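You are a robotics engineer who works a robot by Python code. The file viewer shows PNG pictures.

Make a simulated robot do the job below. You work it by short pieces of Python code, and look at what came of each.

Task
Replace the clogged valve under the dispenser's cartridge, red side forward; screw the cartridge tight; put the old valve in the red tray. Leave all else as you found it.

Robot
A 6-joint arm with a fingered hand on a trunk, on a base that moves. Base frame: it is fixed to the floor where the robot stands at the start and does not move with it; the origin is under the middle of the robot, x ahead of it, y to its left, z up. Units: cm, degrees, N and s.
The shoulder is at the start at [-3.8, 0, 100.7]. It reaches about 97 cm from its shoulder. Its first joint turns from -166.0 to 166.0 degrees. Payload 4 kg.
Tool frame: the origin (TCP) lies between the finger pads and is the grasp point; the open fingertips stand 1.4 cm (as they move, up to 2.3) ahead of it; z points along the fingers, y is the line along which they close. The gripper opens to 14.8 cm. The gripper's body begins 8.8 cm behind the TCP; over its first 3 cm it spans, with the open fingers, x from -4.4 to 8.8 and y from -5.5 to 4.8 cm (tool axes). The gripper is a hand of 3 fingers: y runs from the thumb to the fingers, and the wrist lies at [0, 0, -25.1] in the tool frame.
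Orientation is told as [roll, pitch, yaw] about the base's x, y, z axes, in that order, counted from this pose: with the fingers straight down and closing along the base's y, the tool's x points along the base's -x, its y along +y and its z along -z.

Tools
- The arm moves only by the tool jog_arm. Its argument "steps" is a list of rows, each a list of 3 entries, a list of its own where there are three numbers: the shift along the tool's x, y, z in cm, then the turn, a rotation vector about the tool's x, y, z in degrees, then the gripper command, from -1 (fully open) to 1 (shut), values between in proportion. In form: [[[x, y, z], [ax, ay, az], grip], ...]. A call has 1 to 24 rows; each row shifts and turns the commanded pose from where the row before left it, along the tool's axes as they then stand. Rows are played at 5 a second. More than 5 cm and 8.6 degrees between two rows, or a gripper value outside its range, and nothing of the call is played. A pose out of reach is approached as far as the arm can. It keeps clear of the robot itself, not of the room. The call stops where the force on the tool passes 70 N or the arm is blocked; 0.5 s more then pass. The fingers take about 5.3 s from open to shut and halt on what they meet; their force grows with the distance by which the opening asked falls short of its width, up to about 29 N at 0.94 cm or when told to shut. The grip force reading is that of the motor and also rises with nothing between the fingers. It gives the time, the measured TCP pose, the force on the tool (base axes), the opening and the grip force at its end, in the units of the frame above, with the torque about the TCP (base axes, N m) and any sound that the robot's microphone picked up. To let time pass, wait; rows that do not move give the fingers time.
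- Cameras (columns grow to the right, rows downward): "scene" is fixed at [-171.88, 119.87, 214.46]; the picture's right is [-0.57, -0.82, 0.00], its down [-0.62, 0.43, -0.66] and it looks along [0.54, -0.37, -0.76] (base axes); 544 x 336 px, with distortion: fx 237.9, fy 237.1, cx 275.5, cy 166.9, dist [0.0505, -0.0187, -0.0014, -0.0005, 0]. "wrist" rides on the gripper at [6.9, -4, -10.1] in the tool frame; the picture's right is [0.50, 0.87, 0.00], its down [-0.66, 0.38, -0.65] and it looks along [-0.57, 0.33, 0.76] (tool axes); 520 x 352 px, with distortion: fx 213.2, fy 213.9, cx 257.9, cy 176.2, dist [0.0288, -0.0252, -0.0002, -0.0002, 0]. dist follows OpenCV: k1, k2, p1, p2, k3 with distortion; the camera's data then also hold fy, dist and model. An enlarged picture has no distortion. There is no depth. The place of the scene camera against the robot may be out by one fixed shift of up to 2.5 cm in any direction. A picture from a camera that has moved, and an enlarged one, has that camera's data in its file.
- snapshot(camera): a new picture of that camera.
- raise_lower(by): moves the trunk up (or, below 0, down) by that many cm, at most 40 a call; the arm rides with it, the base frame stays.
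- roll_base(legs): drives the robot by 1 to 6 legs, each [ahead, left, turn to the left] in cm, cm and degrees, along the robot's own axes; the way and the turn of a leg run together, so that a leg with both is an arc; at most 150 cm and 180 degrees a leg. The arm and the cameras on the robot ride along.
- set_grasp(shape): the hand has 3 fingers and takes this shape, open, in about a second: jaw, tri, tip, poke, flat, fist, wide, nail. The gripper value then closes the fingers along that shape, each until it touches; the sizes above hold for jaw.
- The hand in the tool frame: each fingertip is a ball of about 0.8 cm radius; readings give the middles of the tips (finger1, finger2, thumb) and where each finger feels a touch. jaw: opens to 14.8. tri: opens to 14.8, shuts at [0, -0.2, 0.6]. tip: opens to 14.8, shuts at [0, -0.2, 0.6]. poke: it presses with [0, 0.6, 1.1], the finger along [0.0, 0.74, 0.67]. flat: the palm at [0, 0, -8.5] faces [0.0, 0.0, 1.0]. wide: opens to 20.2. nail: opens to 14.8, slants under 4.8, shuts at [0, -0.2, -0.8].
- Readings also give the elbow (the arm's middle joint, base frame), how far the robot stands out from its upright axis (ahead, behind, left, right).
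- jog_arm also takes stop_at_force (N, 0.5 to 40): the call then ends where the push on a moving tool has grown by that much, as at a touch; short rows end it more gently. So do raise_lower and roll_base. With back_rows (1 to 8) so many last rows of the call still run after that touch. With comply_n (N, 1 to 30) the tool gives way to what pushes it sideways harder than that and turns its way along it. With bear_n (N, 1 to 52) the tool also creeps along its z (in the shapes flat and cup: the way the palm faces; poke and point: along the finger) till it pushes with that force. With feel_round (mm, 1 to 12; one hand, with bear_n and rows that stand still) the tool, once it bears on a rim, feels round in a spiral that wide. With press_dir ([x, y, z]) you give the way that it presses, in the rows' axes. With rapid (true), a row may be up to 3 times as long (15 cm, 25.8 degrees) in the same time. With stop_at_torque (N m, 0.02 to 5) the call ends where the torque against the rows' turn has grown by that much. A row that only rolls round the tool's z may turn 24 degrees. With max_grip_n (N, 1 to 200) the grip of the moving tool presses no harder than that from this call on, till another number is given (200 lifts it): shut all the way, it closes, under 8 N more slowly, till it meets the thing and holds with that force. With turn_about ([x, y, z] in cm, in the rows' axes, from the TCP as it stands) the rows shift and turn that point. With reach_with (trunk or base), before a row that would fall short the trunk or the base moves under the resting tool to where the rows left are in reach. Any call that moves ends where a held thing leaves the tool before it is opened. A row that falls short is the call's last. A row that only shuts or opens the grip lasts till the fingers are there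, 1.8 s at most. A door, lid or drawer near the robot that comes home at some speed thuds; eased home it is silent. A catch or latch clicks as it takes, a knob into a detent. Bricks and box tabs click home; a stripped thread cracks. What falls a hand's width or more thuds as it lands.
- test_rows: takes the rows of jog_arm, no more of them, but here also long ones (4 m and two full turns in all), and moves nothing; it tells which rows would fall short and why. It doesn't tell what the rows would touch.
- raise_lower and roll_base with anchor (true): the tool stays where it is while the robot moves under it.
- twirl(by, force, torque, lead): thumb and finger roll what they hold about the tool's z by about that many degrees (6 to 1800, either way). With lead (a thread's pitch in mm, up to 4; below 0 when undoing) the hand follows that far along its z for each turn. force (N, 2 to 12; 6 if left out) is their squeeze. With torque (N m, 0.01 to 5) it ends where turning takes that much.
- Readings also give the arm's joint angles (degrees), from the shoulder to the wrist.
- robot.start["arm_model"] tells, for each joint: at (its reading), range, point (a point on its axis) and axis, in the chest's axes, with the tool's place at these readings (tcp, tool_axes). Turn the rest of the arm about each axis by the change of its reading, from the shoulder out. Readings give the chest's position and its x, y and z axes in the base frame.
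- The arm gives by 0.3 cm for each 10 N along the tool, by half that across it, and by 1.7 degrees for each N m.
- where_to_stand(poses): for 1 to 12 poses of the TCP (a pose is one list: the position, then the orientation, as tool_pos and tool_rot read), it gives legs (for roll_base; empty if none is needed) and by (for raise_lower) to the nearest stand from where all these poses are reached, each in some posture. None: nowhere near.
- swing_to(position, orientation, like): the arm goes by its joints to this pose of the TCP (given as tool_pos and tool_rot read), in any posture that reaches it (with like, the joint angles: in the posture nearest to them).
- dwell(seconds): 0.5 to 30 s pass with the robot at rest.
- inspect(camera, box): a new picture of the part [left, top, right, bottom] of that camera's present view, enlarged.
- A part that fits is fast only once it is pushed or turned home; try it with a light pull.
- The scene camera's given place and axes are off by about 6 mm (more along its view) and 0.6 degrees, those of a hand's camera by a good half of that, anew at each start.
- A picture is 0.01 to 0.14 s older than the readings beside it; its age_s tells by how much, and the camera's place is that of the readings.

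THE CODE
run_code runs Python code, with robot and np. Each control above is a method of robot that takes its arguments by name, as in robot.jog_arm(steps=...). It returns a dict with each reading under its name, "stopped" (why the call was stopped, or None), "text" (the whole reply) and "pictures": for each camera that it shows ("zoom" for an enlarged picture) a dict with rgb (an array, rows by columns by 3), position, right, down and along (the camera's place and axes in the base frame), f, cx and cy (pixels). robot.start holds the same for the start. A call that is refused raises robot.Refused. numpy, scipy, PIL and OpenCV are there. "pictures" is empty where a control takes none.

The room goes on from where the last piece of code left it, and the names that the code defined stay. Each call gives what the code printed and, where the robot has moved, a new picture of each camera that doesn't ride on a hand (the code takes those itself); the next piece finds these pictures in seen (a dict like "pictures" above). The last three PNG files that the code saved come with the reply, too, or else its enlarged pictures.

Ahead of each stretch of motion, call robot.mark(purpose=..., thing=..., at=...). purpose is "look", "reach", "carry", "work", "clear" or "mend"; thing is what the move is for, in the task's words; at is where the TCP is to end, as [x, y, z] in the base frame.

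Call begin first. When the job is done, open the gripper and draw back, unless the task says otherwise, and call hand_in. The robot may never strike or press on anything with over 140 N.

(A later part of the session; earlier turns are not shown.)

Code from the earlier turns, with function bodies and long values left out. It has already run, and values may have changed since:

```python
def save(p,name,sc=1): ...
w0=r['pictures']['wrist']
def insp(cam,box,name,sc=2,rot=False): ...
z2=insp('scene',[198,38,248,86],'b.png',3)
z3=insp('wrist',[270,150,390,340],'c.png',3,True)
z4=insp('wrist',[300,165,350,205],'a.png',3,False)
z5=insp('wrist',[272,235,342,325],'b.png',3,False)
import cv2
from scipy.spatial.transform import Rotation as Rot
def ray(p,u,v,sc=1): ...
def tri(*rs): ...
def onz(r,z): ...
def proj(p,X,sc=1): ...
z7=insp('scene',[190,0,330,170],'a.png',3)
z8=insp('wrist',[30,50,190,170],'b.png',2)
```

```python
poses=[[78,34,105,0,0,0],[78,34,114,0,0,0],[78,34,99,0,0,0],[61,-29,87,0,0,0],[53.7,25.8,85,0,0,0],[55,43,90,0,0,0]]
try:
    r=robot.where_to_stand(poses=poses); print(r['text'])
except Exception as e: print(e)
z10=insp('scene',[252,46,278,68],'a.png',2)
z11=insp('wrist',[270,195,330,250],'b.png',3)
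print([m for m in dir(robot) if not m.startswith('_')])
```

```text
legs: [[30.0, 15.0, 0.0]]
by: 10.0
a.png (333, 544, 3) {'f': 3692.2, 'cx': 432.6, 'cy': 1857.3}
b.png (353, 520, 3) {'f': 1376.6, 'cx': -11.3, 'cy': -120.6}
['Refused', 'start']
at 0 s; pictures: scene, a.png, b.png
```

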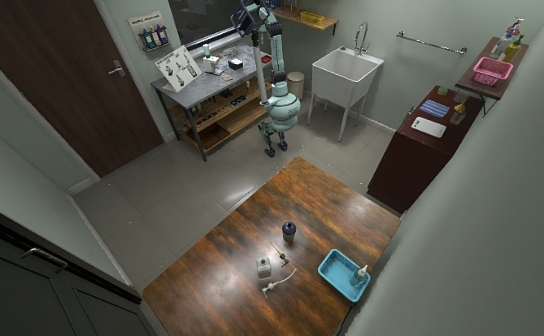

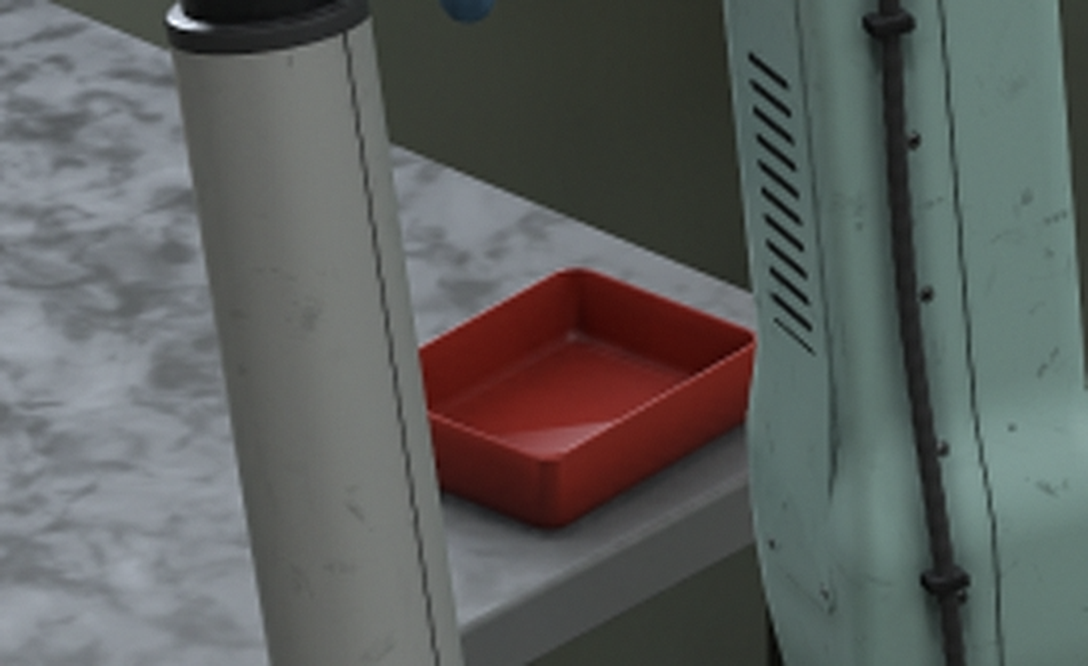

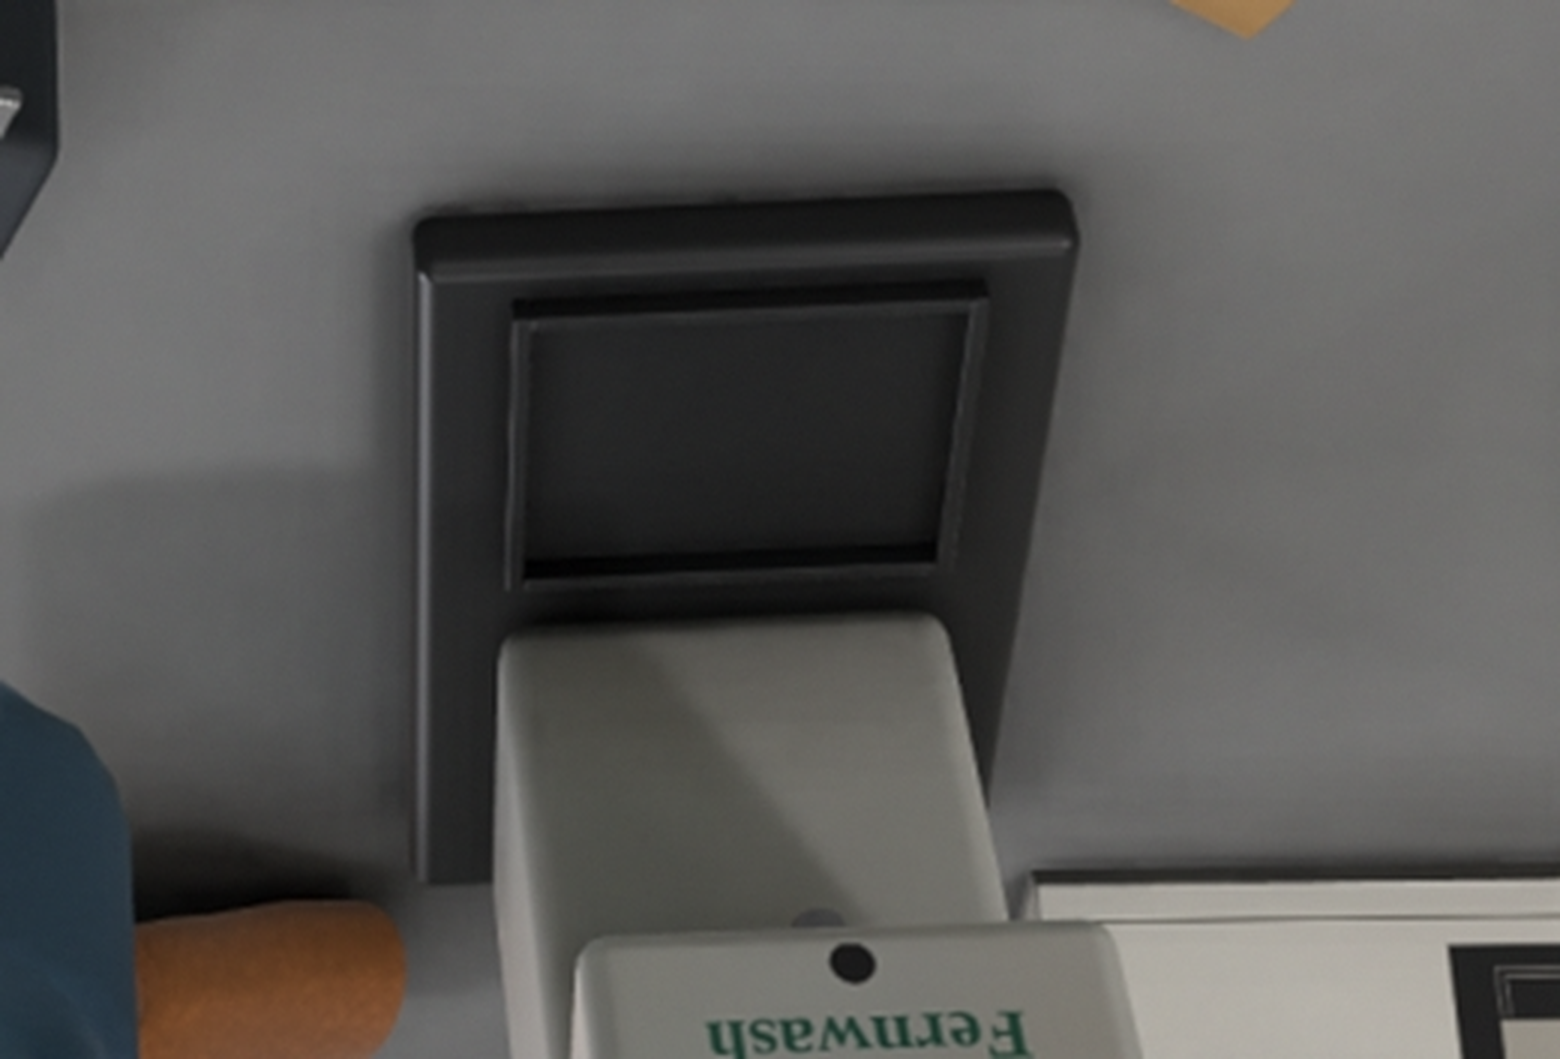

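```python
def ony(r,y):
    o,d=r; return o+d*(y-o[1])/d[1]
c=ony(ray(z7,955,622,3),0); print('body',c, 'radius', 101/3/474.5*((c-z7['position'])@z7['along']))
print('shoulder',ony(ray(z7,925,440,3),0))
print('pelvis',ony(ray(z7,962,715,3),0))
print('knee',ony(ray(z7,828,725,3),12))
print('feet',onz(ray(z7,872,895,3),3),onz(ray(z7,948,860,3),3))
print('mast base',onz(ray(z7,838,600,3),84))
print('shelf corner', tri(ray(z7,487,880,3),ray(z7,487,881,3)) if 0 else onz(ray(z7,488,945,3),0))
for uv in [(572,268),(760,337),(548,460)]: print('tray',onz(ray(z10,*uv,2),85))
print(tri(ray(z10,548,460,2),ray(z8,640,372,2)))
print(onz(ray(z8,640,372,2),85),onz(ray(z8,673,580,2),85))
AM=robot.start['arm_model']
def fk(q,cp,ca):
    R=np.eye(3); t=np.zeros(3)
    for i in range(7):
        a=np.array(AM['axis'][i]); 
        if not a.any(): continue
        Ri=Rot.from_rotvec(a/np.linalg.norm(a)*np.radians(q[i]-AM['at'][i])).as_matrix(); p=np.array(AM['point'][i])
        t=t+R@(p-Ri@p); R=R@Ri
    C=np.array(ca).T
    return np.array(cp)+C@(R@AM['tcp']+t), C@R@np.array(AM['tool_axes']).T
R0=np.diag([-1.,1,-1])
def rpy2R(r): return Rot.from_euler('xyz',r,degrees=True).as_matrix()@R0
def R2rpy(R): return Rot.from_matrix(R@R0).as_euler('xyz',degrees=True)
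from scipy.optimize import least_squares
def ik(P,R,cp,ca,q0):
    idx=[0,1,3,4,5,6]
    def f(x):
        q=np.zeros(7); q[idx]=x; p,r=fk(q,cp,ca)
        return np.r_[p-P,30*Rot.from_matrix(r@R.T).as_rotvec()]
    s=least_squares(f,np.array(q0)[idx]); q=np.zeros(7); q[idx]=s.x; return q,np.linalg.norm(s.fun)
S=robot.start
print(fk(S['joint angles'],S['chest position'],S['chest axes']))
for bx,by,dz in [(22,12,10),(25,12,10),(22,15,14),(20,18,14)]:
    print(bx,by,dz,'edge dist',45.2-bx*.974-by*.225)
    for P in poses:
        print('  ',P[:3],*ik(np.array(P[:3]),rpy2R(P[3:]),np.array(S['chest position'])+[bx,by,dz],S['chest axes'],S['joint angles']))
```

```text
body [-11.28   0.    74.73] radius 16.80249017163919
shoulder [ -2.14   0.   102.81]
pelvis [-14.12   0.    57.16]
knee [11.7  12.   43.28]
feet [2.98 8.76 3.  ] [  2.49 -10.27   3.  ]
mast base [-6.68 19.75 84.  ]
shelf corner [37.95 79.57  0.  ]
tray [ 74.11 -35.35  85.  ]
tray [ 65.05 -38.09  85.  ]
tray [ 61.14 -25.84  85.  ]
(array([ 54.55, -23.02,  88.13]), [1.12, 1.12])
[ 55.98 -24.86  85.  ] [ 64.52 -22.36  85.  ]
(array([ 33.84,  -7.35, 116.24]), array([[-1.,  0., -0.],
       [ 0.,  1.,  0.],
       [ 0.,  0., -1.]]))
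22 12 10 edge dist 21.072000000000003
   [78, 34, 105] [-21.8   34.48   0.    58.65  -4.24  76.5  -67.58] 8.587288009685855e-09
   [78, 34, 114] [-22.44  34.56   0.    43.68  -4.24  91.4  -68.04] 2.17990343960203e-14
   [78, 34, 99] [-21.39  36.83   0.    64.33  -4.36  68.47 -67.38] 2.94669829968421e-14
   [61, -29, 87] [  44.61   41.34    0.     82.22   10.42   48.9  -140.94] 4.770056597618178e-13
   [53.7, 25.8, 85] [-21.49  19.95   0.   128.91 -11.38  21.09 -58.24] 6.979547840239876e-09
   [55, 43, 90] [-41.33  24.72   0.   108.67 -11.8   38.76 -39.96] 5.7732908476398926e-12
25 12 10 edge dist 18.150000000000006
   [78, 34, 105] [-22.91  29.17   0.    68.44  -4.55  72.12 -66.08] 2.3666002316604845e-10
   [78, 34, 114] [-23.62  27.69   0.    56.16  -4.47  85.89 -66.45] 1.6798118982847407e-10
   [78, 34, 99] [-22.46  32.03   0.    73.47  -4.71  64.22 -65.87] 7.864570359502278e-09
   [61, -29, 87] [  46.71   38.92    0.     87.88   11.31   46.03 -144.06] 9.928137633679503e-12
   [53.7, 25.8, 85] [-23.27  17.99   0.   134.02 -14.18  18.21 -53.61] 2.6004567923180063e-14
   [55, 43, 90] [-43.82  22.66   0.   113.35 -13.01  36.58 -36.2 ] 5.336179327391578e-09
22 15 14 edge dist 20.397000000000002
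   [78, 34, 105] [-18.8   33.9    0.    66.1   -3.82  69.43 -70.18] 7.708575989031686e-10
   [78, 34, 114] [-19.36  31.42   0.    55.67  -3.72  82.36 -70.48] 3.068482504420118e-10
   [78, 34, 99] [-18.44  37.31   0.    70.03  -3.98  62.09 -70.02] 3.632767736734458e-14
   [61, -29, 87] [  46.1    48.28    0.     76.03   10.78   48.39 -142.75] 6.562955998792913e-13
   [53.7, 25.8, 85] [-16.76  25.29   0.   130.2  -13.21  14.14 -60.71] 2.0870038556496306e-14
   [55, 43, 90] [-37.85  27.11   0.   113.   -13.08  31.68 -41.49] 7.876279077201292e-14
20 18 14 edge dist 21.67
   [78, 34, 105] [-15.47  35.78   0.    62.27  -3.13  71.19 -73.8 ] 3.9478386095237464e-10
   [78, 34, 114] [-15.93  33.76   0.    51.08  -3.06  84.4  -74.06] 6.36808195647269e-10
   [78, 34, 99] [-15.17  39.01   0.    66.39  -3.24  63.84 -73.67] 5.900444940308095e-09
   [61, -29, 87] [  46.69   53.72    0.     64.45    9.98   54.51 -141.97] 2.2077551463941193e-13
   [53.7, 25.8, 85] [-11.62  25.77   0.   127.98  -8.42  15.44 -70.47] 1.651769018649466e-14
   [55, 43, 90] [-33.33  26.52   0.   113.17 -11.77  31.46 -47.08] 4.233679700405613e-10
at 0 s; pictures: none, as the robot has not moved
```

```python
def show(r):
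    global L
    L=r
    print({k:r.get(k) for k in ('stopped','clock','tool_pos','tool_rot','wrist_force','wrist_torque','finger_gap','finger_force','joint angles')})
robot.mark(purpose='reach',thing="dispenser's cartridge",at=[56.6,12.4,126])
r=robot.raise_lower(by=10); print(r['text'])
r=robot.roll_base(legs=[[23.2,9.4,13]]); print(r['text']); L=r
w1=robot.snapshot(camera='wrist')['pictures']['wrist']; save(w1,'a.png',3)
z=insp('scene',[170,0,310,170],'b.png',2)
```

```text
clock: 1.8
tool_pos: [33.65, -7.32, 126.31]
tool_rot: [0.0, 0.1, 0.0]
wrist_force: [-0.3, -0.8, -0.3]
wrist_torque: [-0.02, 0.0, 0.0]
finger_gap: 14.82
finger_force: 0.1
shape: jaw
fingertips: [[7.09, 4.11, 0.62], [-7.05, 4.14, 0.64], [-0.02, -8.17, 0.56]]
joint angles: [13.8, -9.9, 0.0, 92.1, 2.0, 89.4, -103.6]
elbow: [-0.09, 0.53, 148.15]
trunk travel left (down, up): [-25.6, 6.1]
robot x, y, heading: [-0.17, 0.07, -0.1]
stands out: [41.9, 29.1, 36.4, 26.0]
chest position: [-6.01, -0.07, 110.93]
chest axes: [[0.9888, 0.0, -0.1493], [0.0, 1.0, 0.0], [0.1493, 0.0, 0.9888]]
clock: 4.0
tool_pos: [56.68, 12.61, 126.22]
tool_rot: [0.0, -0.1, 13.1]
wrist_force: [0.0, 0.0, 0.2]
wrist_torque: [0.04, 0.0, 0.01]
finger_gap: 14.82
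finger_force: 0.1
shape: jaw
fingertips: [[7.09, 4.11, 0.62], [-7.05, 4.14, 0.64], [-0.02, -8.17, 0.56]]
joint angles: [13.8, -9.9, 0.0, 92.1, 2.1, 89.4, -103.7]
elbow: [22.14, 13.0, 147.85]
trunk travel left (down, up): [-25.6, 6.1]
robot x, y, heading: [22.12, 12.26, 13.3]
stands out: [42.1, 29.0, 36.4, 26.0]
chest position: [16.37, 10.89, 110.96]
chest axes: [[0.9631, 0.223, -0.1504], [-0.2256, 0.9742, -0.0001], [0.1465, 0.034, 0.9886]]
b.png (333, 544, 3) {'f': 474.5, 'cx': 341.7, 'cy': 326.4}
at 4 s; pictures: scene, a.png, b.png
```

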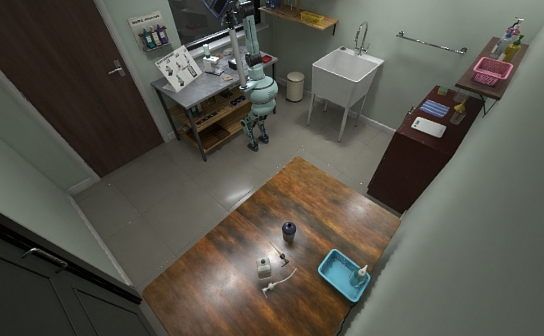

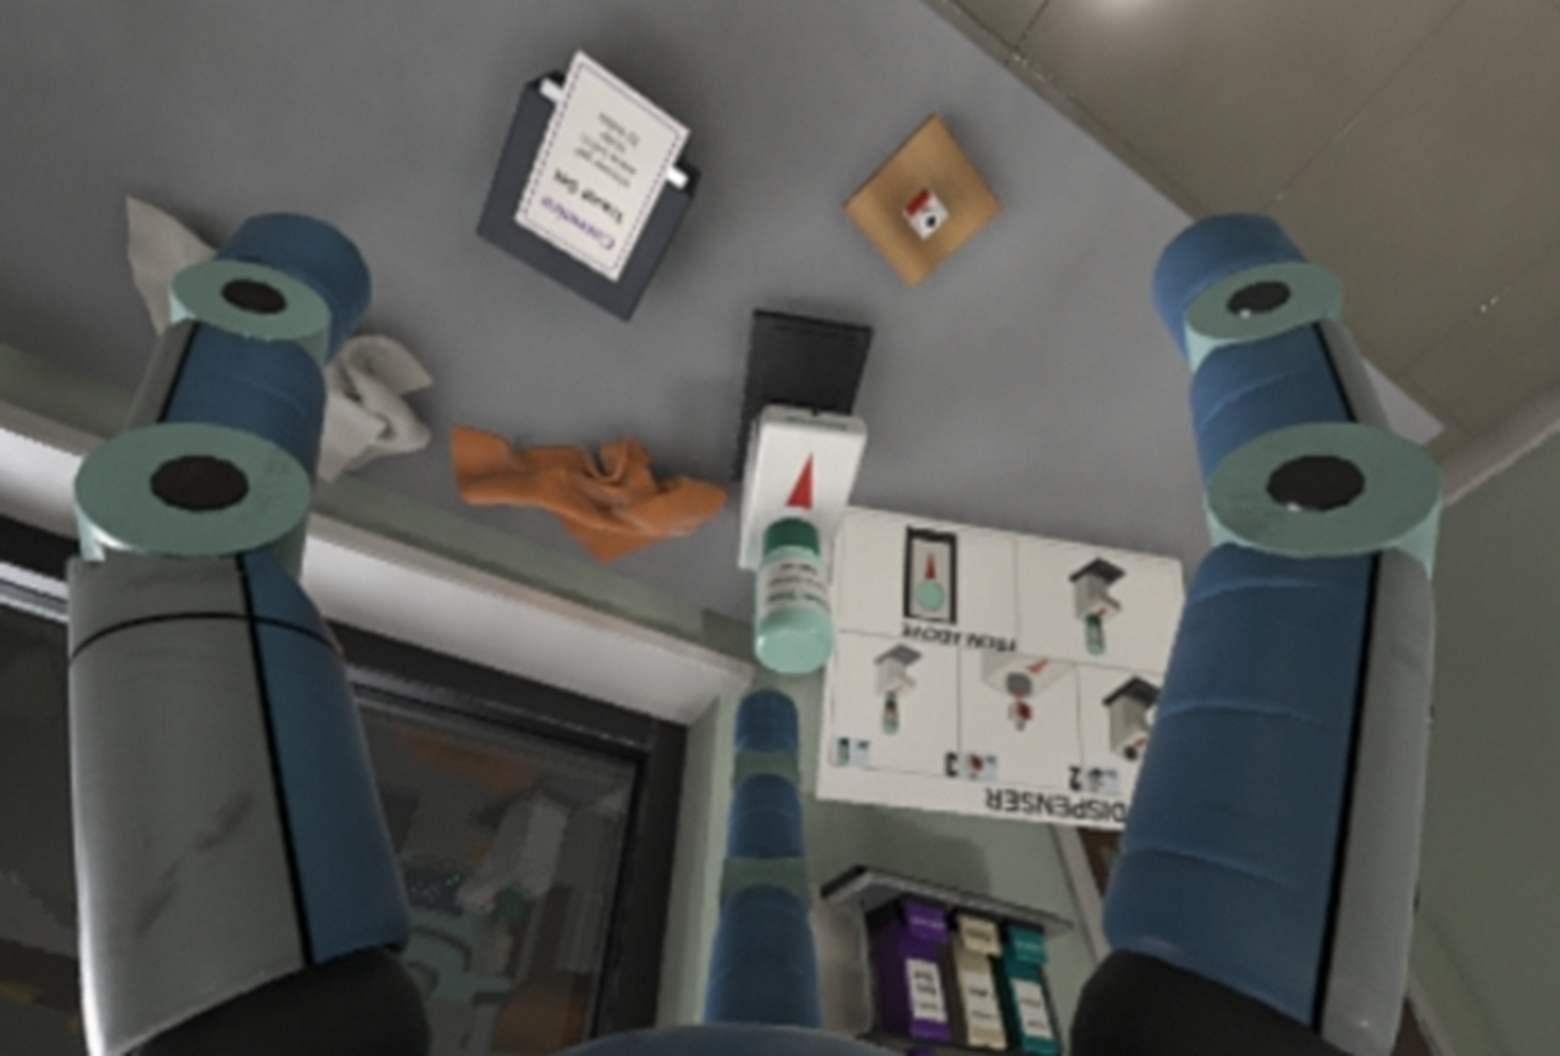

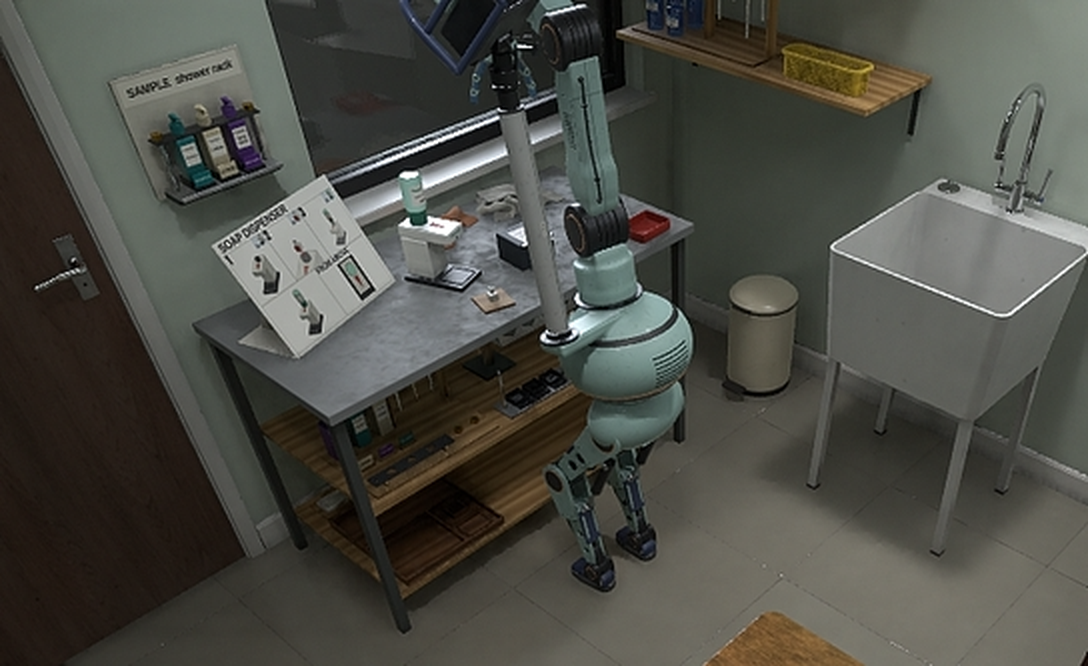

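```python
y1=insp('wrist',[278,35,338,98],'a.png',3)
y2=insp('wrist',[235,130,300,228],'b.png',3)
y3=insp('wrist',[272,205,388,278],'c.png',3,True)
```

```text
a.png (353, 520, 3) {'f': 1212.1, 'cx': -23.5, 'cy': 793.9}
b.png (353, 520, 3) {'f': 771.9, 'cx': 225.0, 'cy': 166.3}
c.png (353, 520, 3) {'f': 962.1, 'cx': -63.3, 'cy': -115.7}
at 4 s; pictures: a.png, b.png, c.png
```

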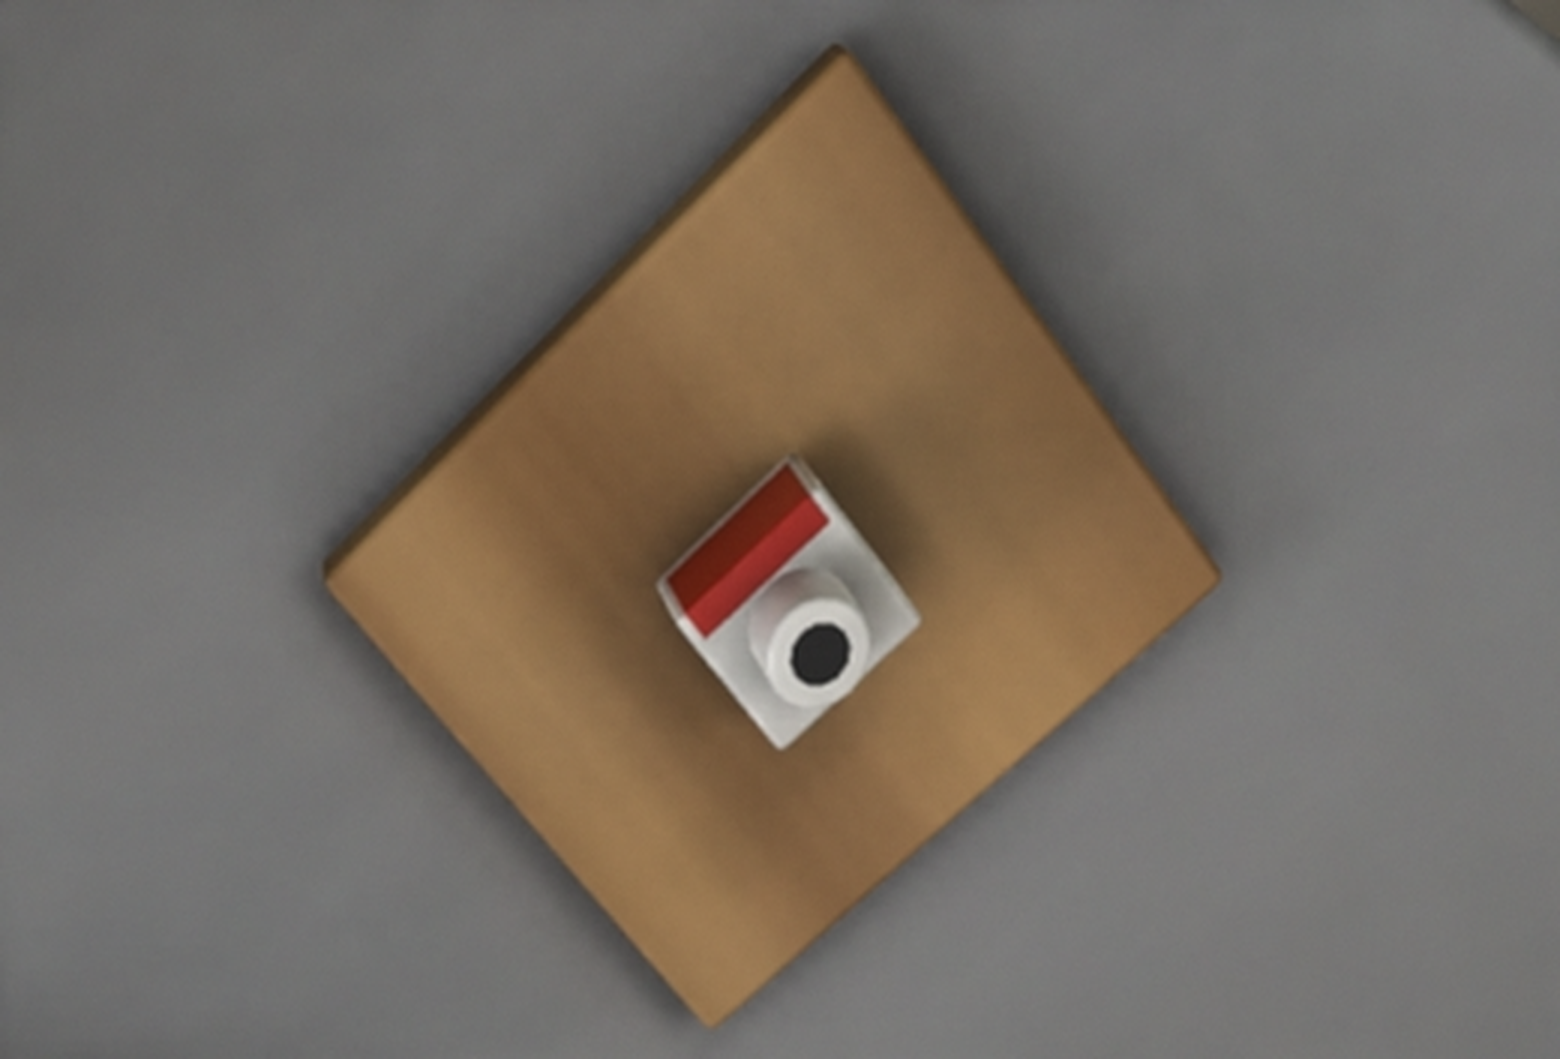

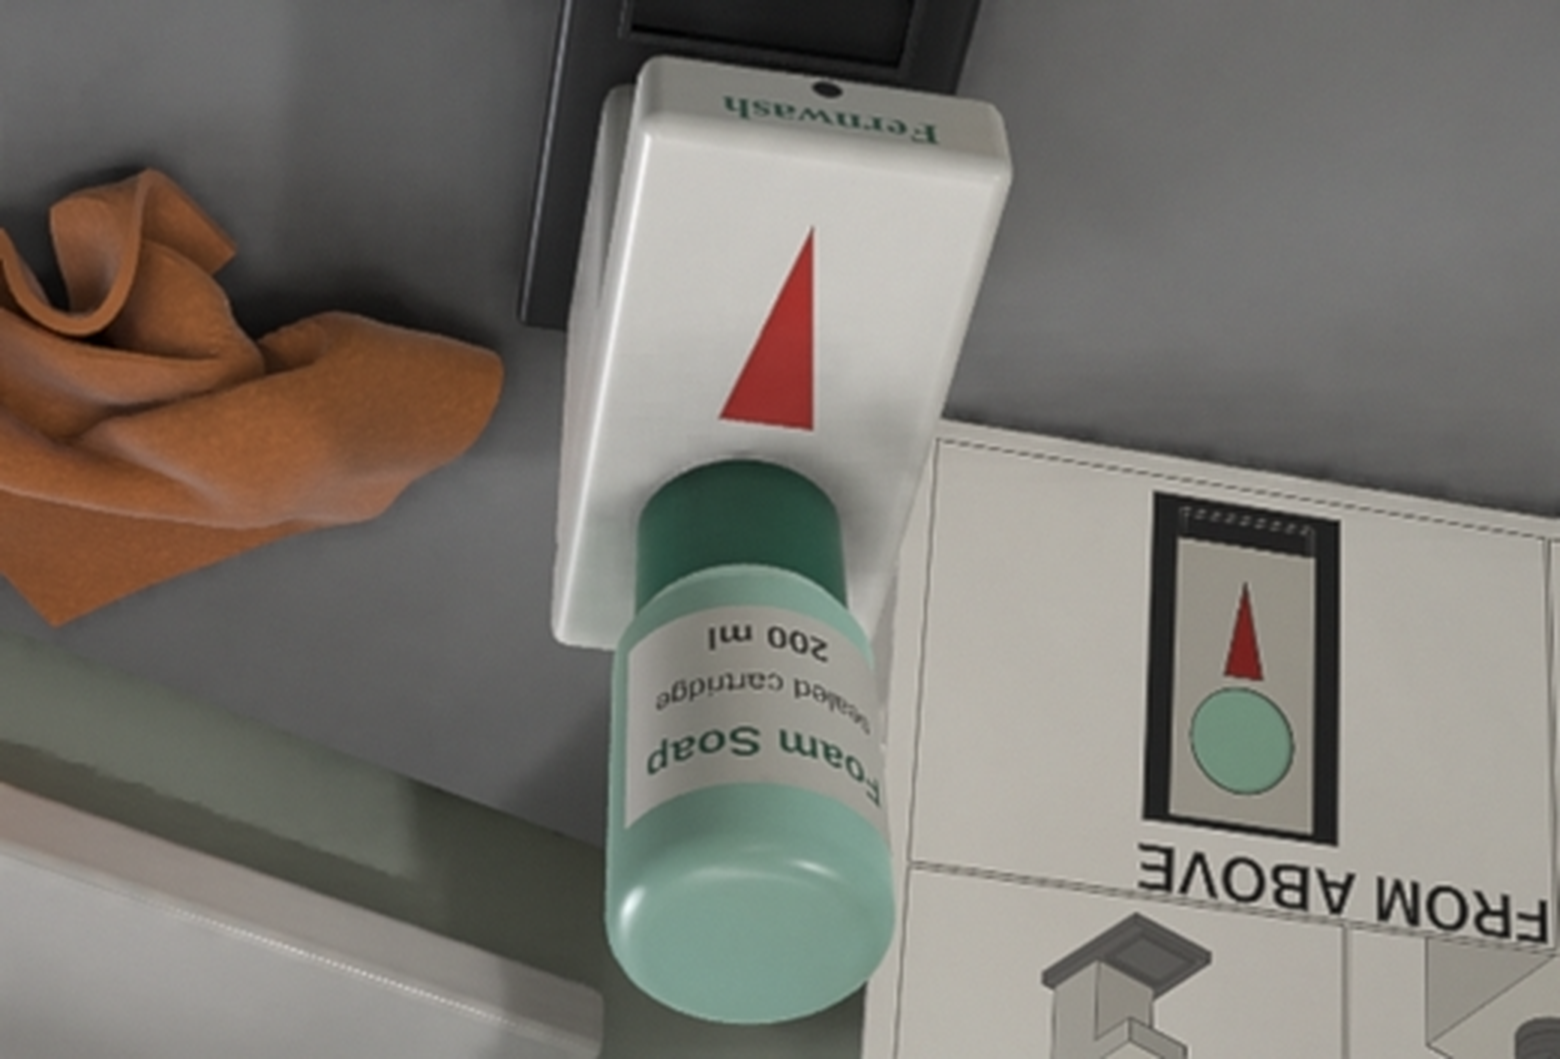

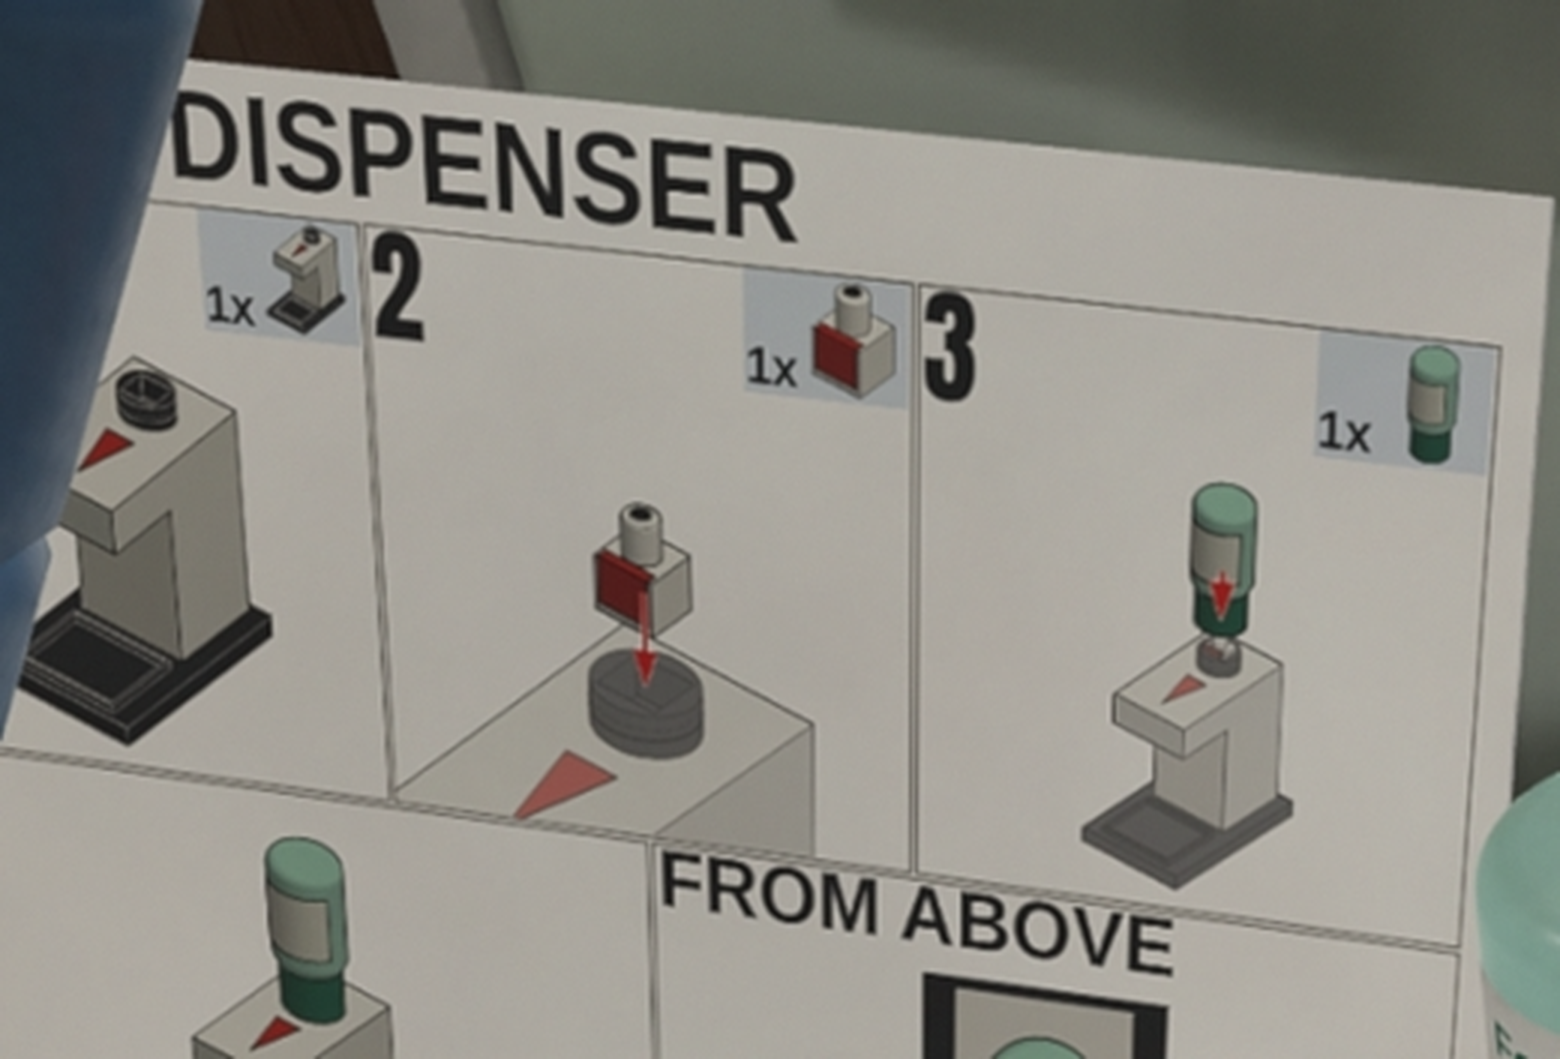

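```python
OBS={
'vtop':[(z4,825,681),(y1,820,654)],
'padL':[(z4,764,845),(y1,710,1030)],
'padF':[(z4,163,545),(y1,326,582)],
'padR':[(z4,728,3),(y1,843,50)],
'padN':[(z4,1350,347),(y1,1222,576)],
'tip':[(z5,751,248),(y2,813,226)],
'c1':[(z5,780,359),(y2,813,431)],
'c2':[(z5,692,362),(y2,719,418)],
'dot':[(z5,742,118),(y2,827,89)],
'labTL':[(z5,681,861),(y2,625,830)],
'labBL':[(z5,651,628),(y2,628,652)],
'red1':[(z4,808,495),(y1,830,520)],
'red2':[(z4,670,617),(y1,705,638)],
'vc':[(z4,951,553),(y1,921,621)],
'bdtip':[(z5,1219,189),(y2,1246,581)],
'bd1':[(z5,1111,108),(y2,1154,491)],
'bd2':[(z5,1357,461),(y2,1338,846)],
}
X={}
for n,o in OBS.items():
    X[n],e=tri(*[ray(p,u,v,3) for p,u,v in o]); print(n,X[n],e)
print('board top corner',tri(ray(z3,1559-826,1058-28,3),ray(y3,1559-1553,1058-199,3)))
print('ctop',tri(ray(z5,808,950,3),ray(y2,750,943,3)))
m=(X['c1']+X['c2'])/2; d=X['tip']-m; print(np.degrees(np.arctan2(d[1],d[0])))
zz=m[2]
for p,pts in [(y2,[(640,520),(665,482),(700,466),(745,460),(790,470),(825,495),(838,530)])]:
    Q=np.array([onz(ray(p,u,v,3),zz+.1)[:2] for u,v in pts]); 
    s=least_squares(lambda x:np.linalg.norm(Q-x[:2],axis=1)-x[2],[*Q.mean(0)+1,2]); print(s.x)
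```

```text
vtop [53.35 25.73 84.22] [0.08, 0.08]
padL [58.02 30.11 80.62] [0.1, 0.1]
padF [57.71 21.13 80.61] [0.1, 0.1]
padR [48.71 21.32 80.75] [0.12, 0.12]
padN [48.98 30.35 80.62] [0.09, 0.09]
tip [69.52 28.49 94.93] [0.08, 0.08]
c1 [73.52 32.55 94.92] [0.09, 0.09]
c2 [74.7  30.66 94.96] [0.08, 0.08]
dot [67.79 27.32 92.72] [0.08, 0.08]
labTL [ 77.66  30.68 105.49] [0.08, 0.08]
labBL [ 77.68  30.68 100.38] [0.09, 0.09]
red1 [52.27 24.98 82.78] [0.08, 0.08]
red2 [54.37 24.92 82.77] [0.09, 0.09]
vc [52.21 26.95 82.68] [0.08, 0.08]
bdtip [74.8  53.75 83.41] [0.1, 0.1]
bd1 [75.35 50.46 81.26] [0.11, 0.11]
bd2 [76.62 58.53 90.26] [0.1, 0.1]
board top corner (array([ 92.33,  51.43, 106.33]), [0.0, 0.0])
ctop (array([ 77.25,  33.74, 106.93]), [0.07, 0.07])
-145.86277727739508
[77.04 33.4   2.41]
at 4 s; pictures: none, as the robot has not moved
```

```python
def G(gap): return float(np.clip(1-2*gap/14.8,-1,1))
def cur(): return np.array(L['tool_pos'],float),rpy2R(L['tool_rot'])
def Rz(y): return rpy2R([0,0,y])
def rows_from(P0,Rs0,poses):
    rows=[];P=np.array(P0,float);R=Rs0
    for p,r,g in poses:
        rows.append([list(map(float,R.T@(np.array(p)-P))),list(map(float,Rot.from_matrix(R.T@r).as_rotvec(degrees=True))),float(g)]); P=np.array(p,float);R=r
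    return rows
def ease(n):
    v=np.minimum(np.minimum(np.arange(1,n+1),np.arange(n,0,-1))/2.5,1); s=np.cumsum(v); return s/s[-1]
LOG=[]
def jog(rows,**kw):
    global L
    r=robot.jog_arm(steps=rows,**kw); L=r; LOG.append(r)
    print(r['stopped'],'t',r['clock'],r['tool_pos'],r['tool_rot'],'F',r['wrist_force'],'T',r['wrist_torque'],'gap',r['finger_gap'],r['finger_force'],'j6',r['joint angles'][-1],
      {k:v for k,v in r.items() if k not in robot.start and k not in('text','pictures')})
    return r
def line(P1,yaw0,yaw1,g0,g1,n):
    P0,Rc=cur()
    return rows_from(P0,Rc,[(P0+(np.array(P1)-P0)*s,Rz(yaw0+(yaw1-yaw0)*s),g0+(g1-g0)*s) for s in ease(n)])
rows=line([70,26.5,117],13.1,-112,-1,G(12.5),17)
print(robot.test_rows(steps=rows)['text'])
robot.mark(purpose='reach',thing="dispenser's cartridge",at=[77.1,33.6,104.6])
r=jog(rows); print(r['text'], r['pictures'].keys())
w2=robot.snapshot(camera='wrist')['pictures']['wrist']; save(w2,'a.png',3)
```

```text
every row is in reach
fingertips at the last pose, as now bent (base frame): [[76.5, 31.4, 116.4], [71.2, 18.3, 116.4], [62.4, 29.5, 116.4]]
None t 7.8 [70.06, 26.39, 116.94] [-0.1, 0.1, -112.1] F [0.6, 0.5, -0.6] T [0.0, 0.01, -0.03] gap 12.41 0.1 j6 38.9 {"joints allow a turn about the tool's z of": [130.0, -210.0]}
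clock: 7.8
tool_pos: [70.06, 26.39, 116.94]
tool_rot: [-0.1, 0.1, -112.1]
wrist_force: [0.6, 0.5, -0.6]
wrist_torque: [0.0, 0.01, -0.03]
finger_gap: 12.41
finger_force: 0.1
shape: jaw
fingertips: [[6.17, 3.61, 0.6], [-6.15, 3.54, 0.66], [0.01, -7.11, 0.58]]
joint angles: [-3.7, 14.5, 0.0, 75.4, -0.4, 81.6, 38.9]
elbow: [36.89, 16.48, 143.26]
joints allow a turn about the tool's z of: [130.0, -210.0]
trunk travel left (down, up): [-25.6, 6.1]
robot x, y, heading: [22.15, 12.29, 13.3]
stands out: [58.0, 29.0, 36.3, 26.0]
chest position: [16.38, 10.89, 110.96]
chest axes: [[0.9631, 0.2232, -0.1501], [-0.2258, 0.9742, 0.0], [0.1462, 0.0338, 0.9887]] dict_keys([])
at 8 s; pictures: scene, a.png
```

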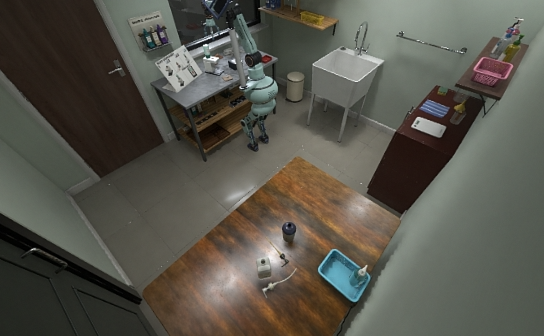

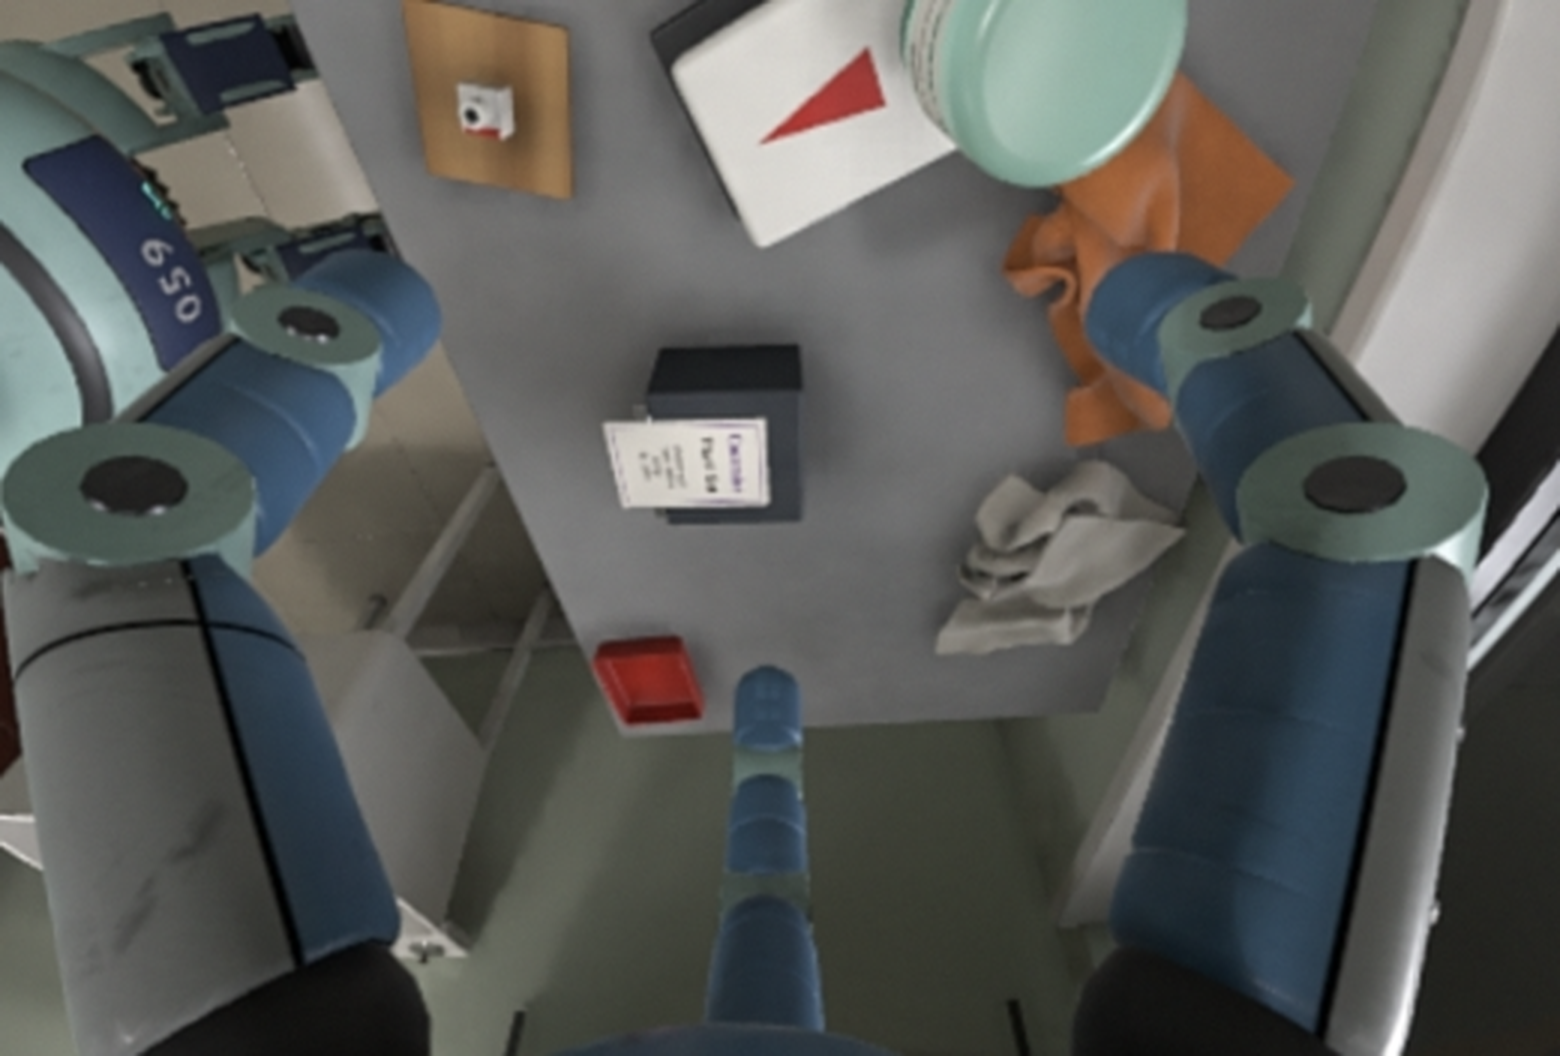

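```python
x1=insp('wrist',[120,0,215,68],'a.png',3)
x2=insp('wrist',[220,0,400,100],'b.png',3)
x3=insp('wrist',[185,200,255,250],'c.png',3)
```

```text
a.png (353, 520, 3) {'f': 1101.7, 'cx': 725.3, 'cy': 905.8}
b.png (353, 520, 3) {'f': 616.9, 'cx': 109.0, 'cy': 539.4}
c.png (353, 520, 3) {'f': 1515.9, 'cx': 528.3, 'cy': -168.5}
at 8 s; pictures: a.png, b.png, c.png
```

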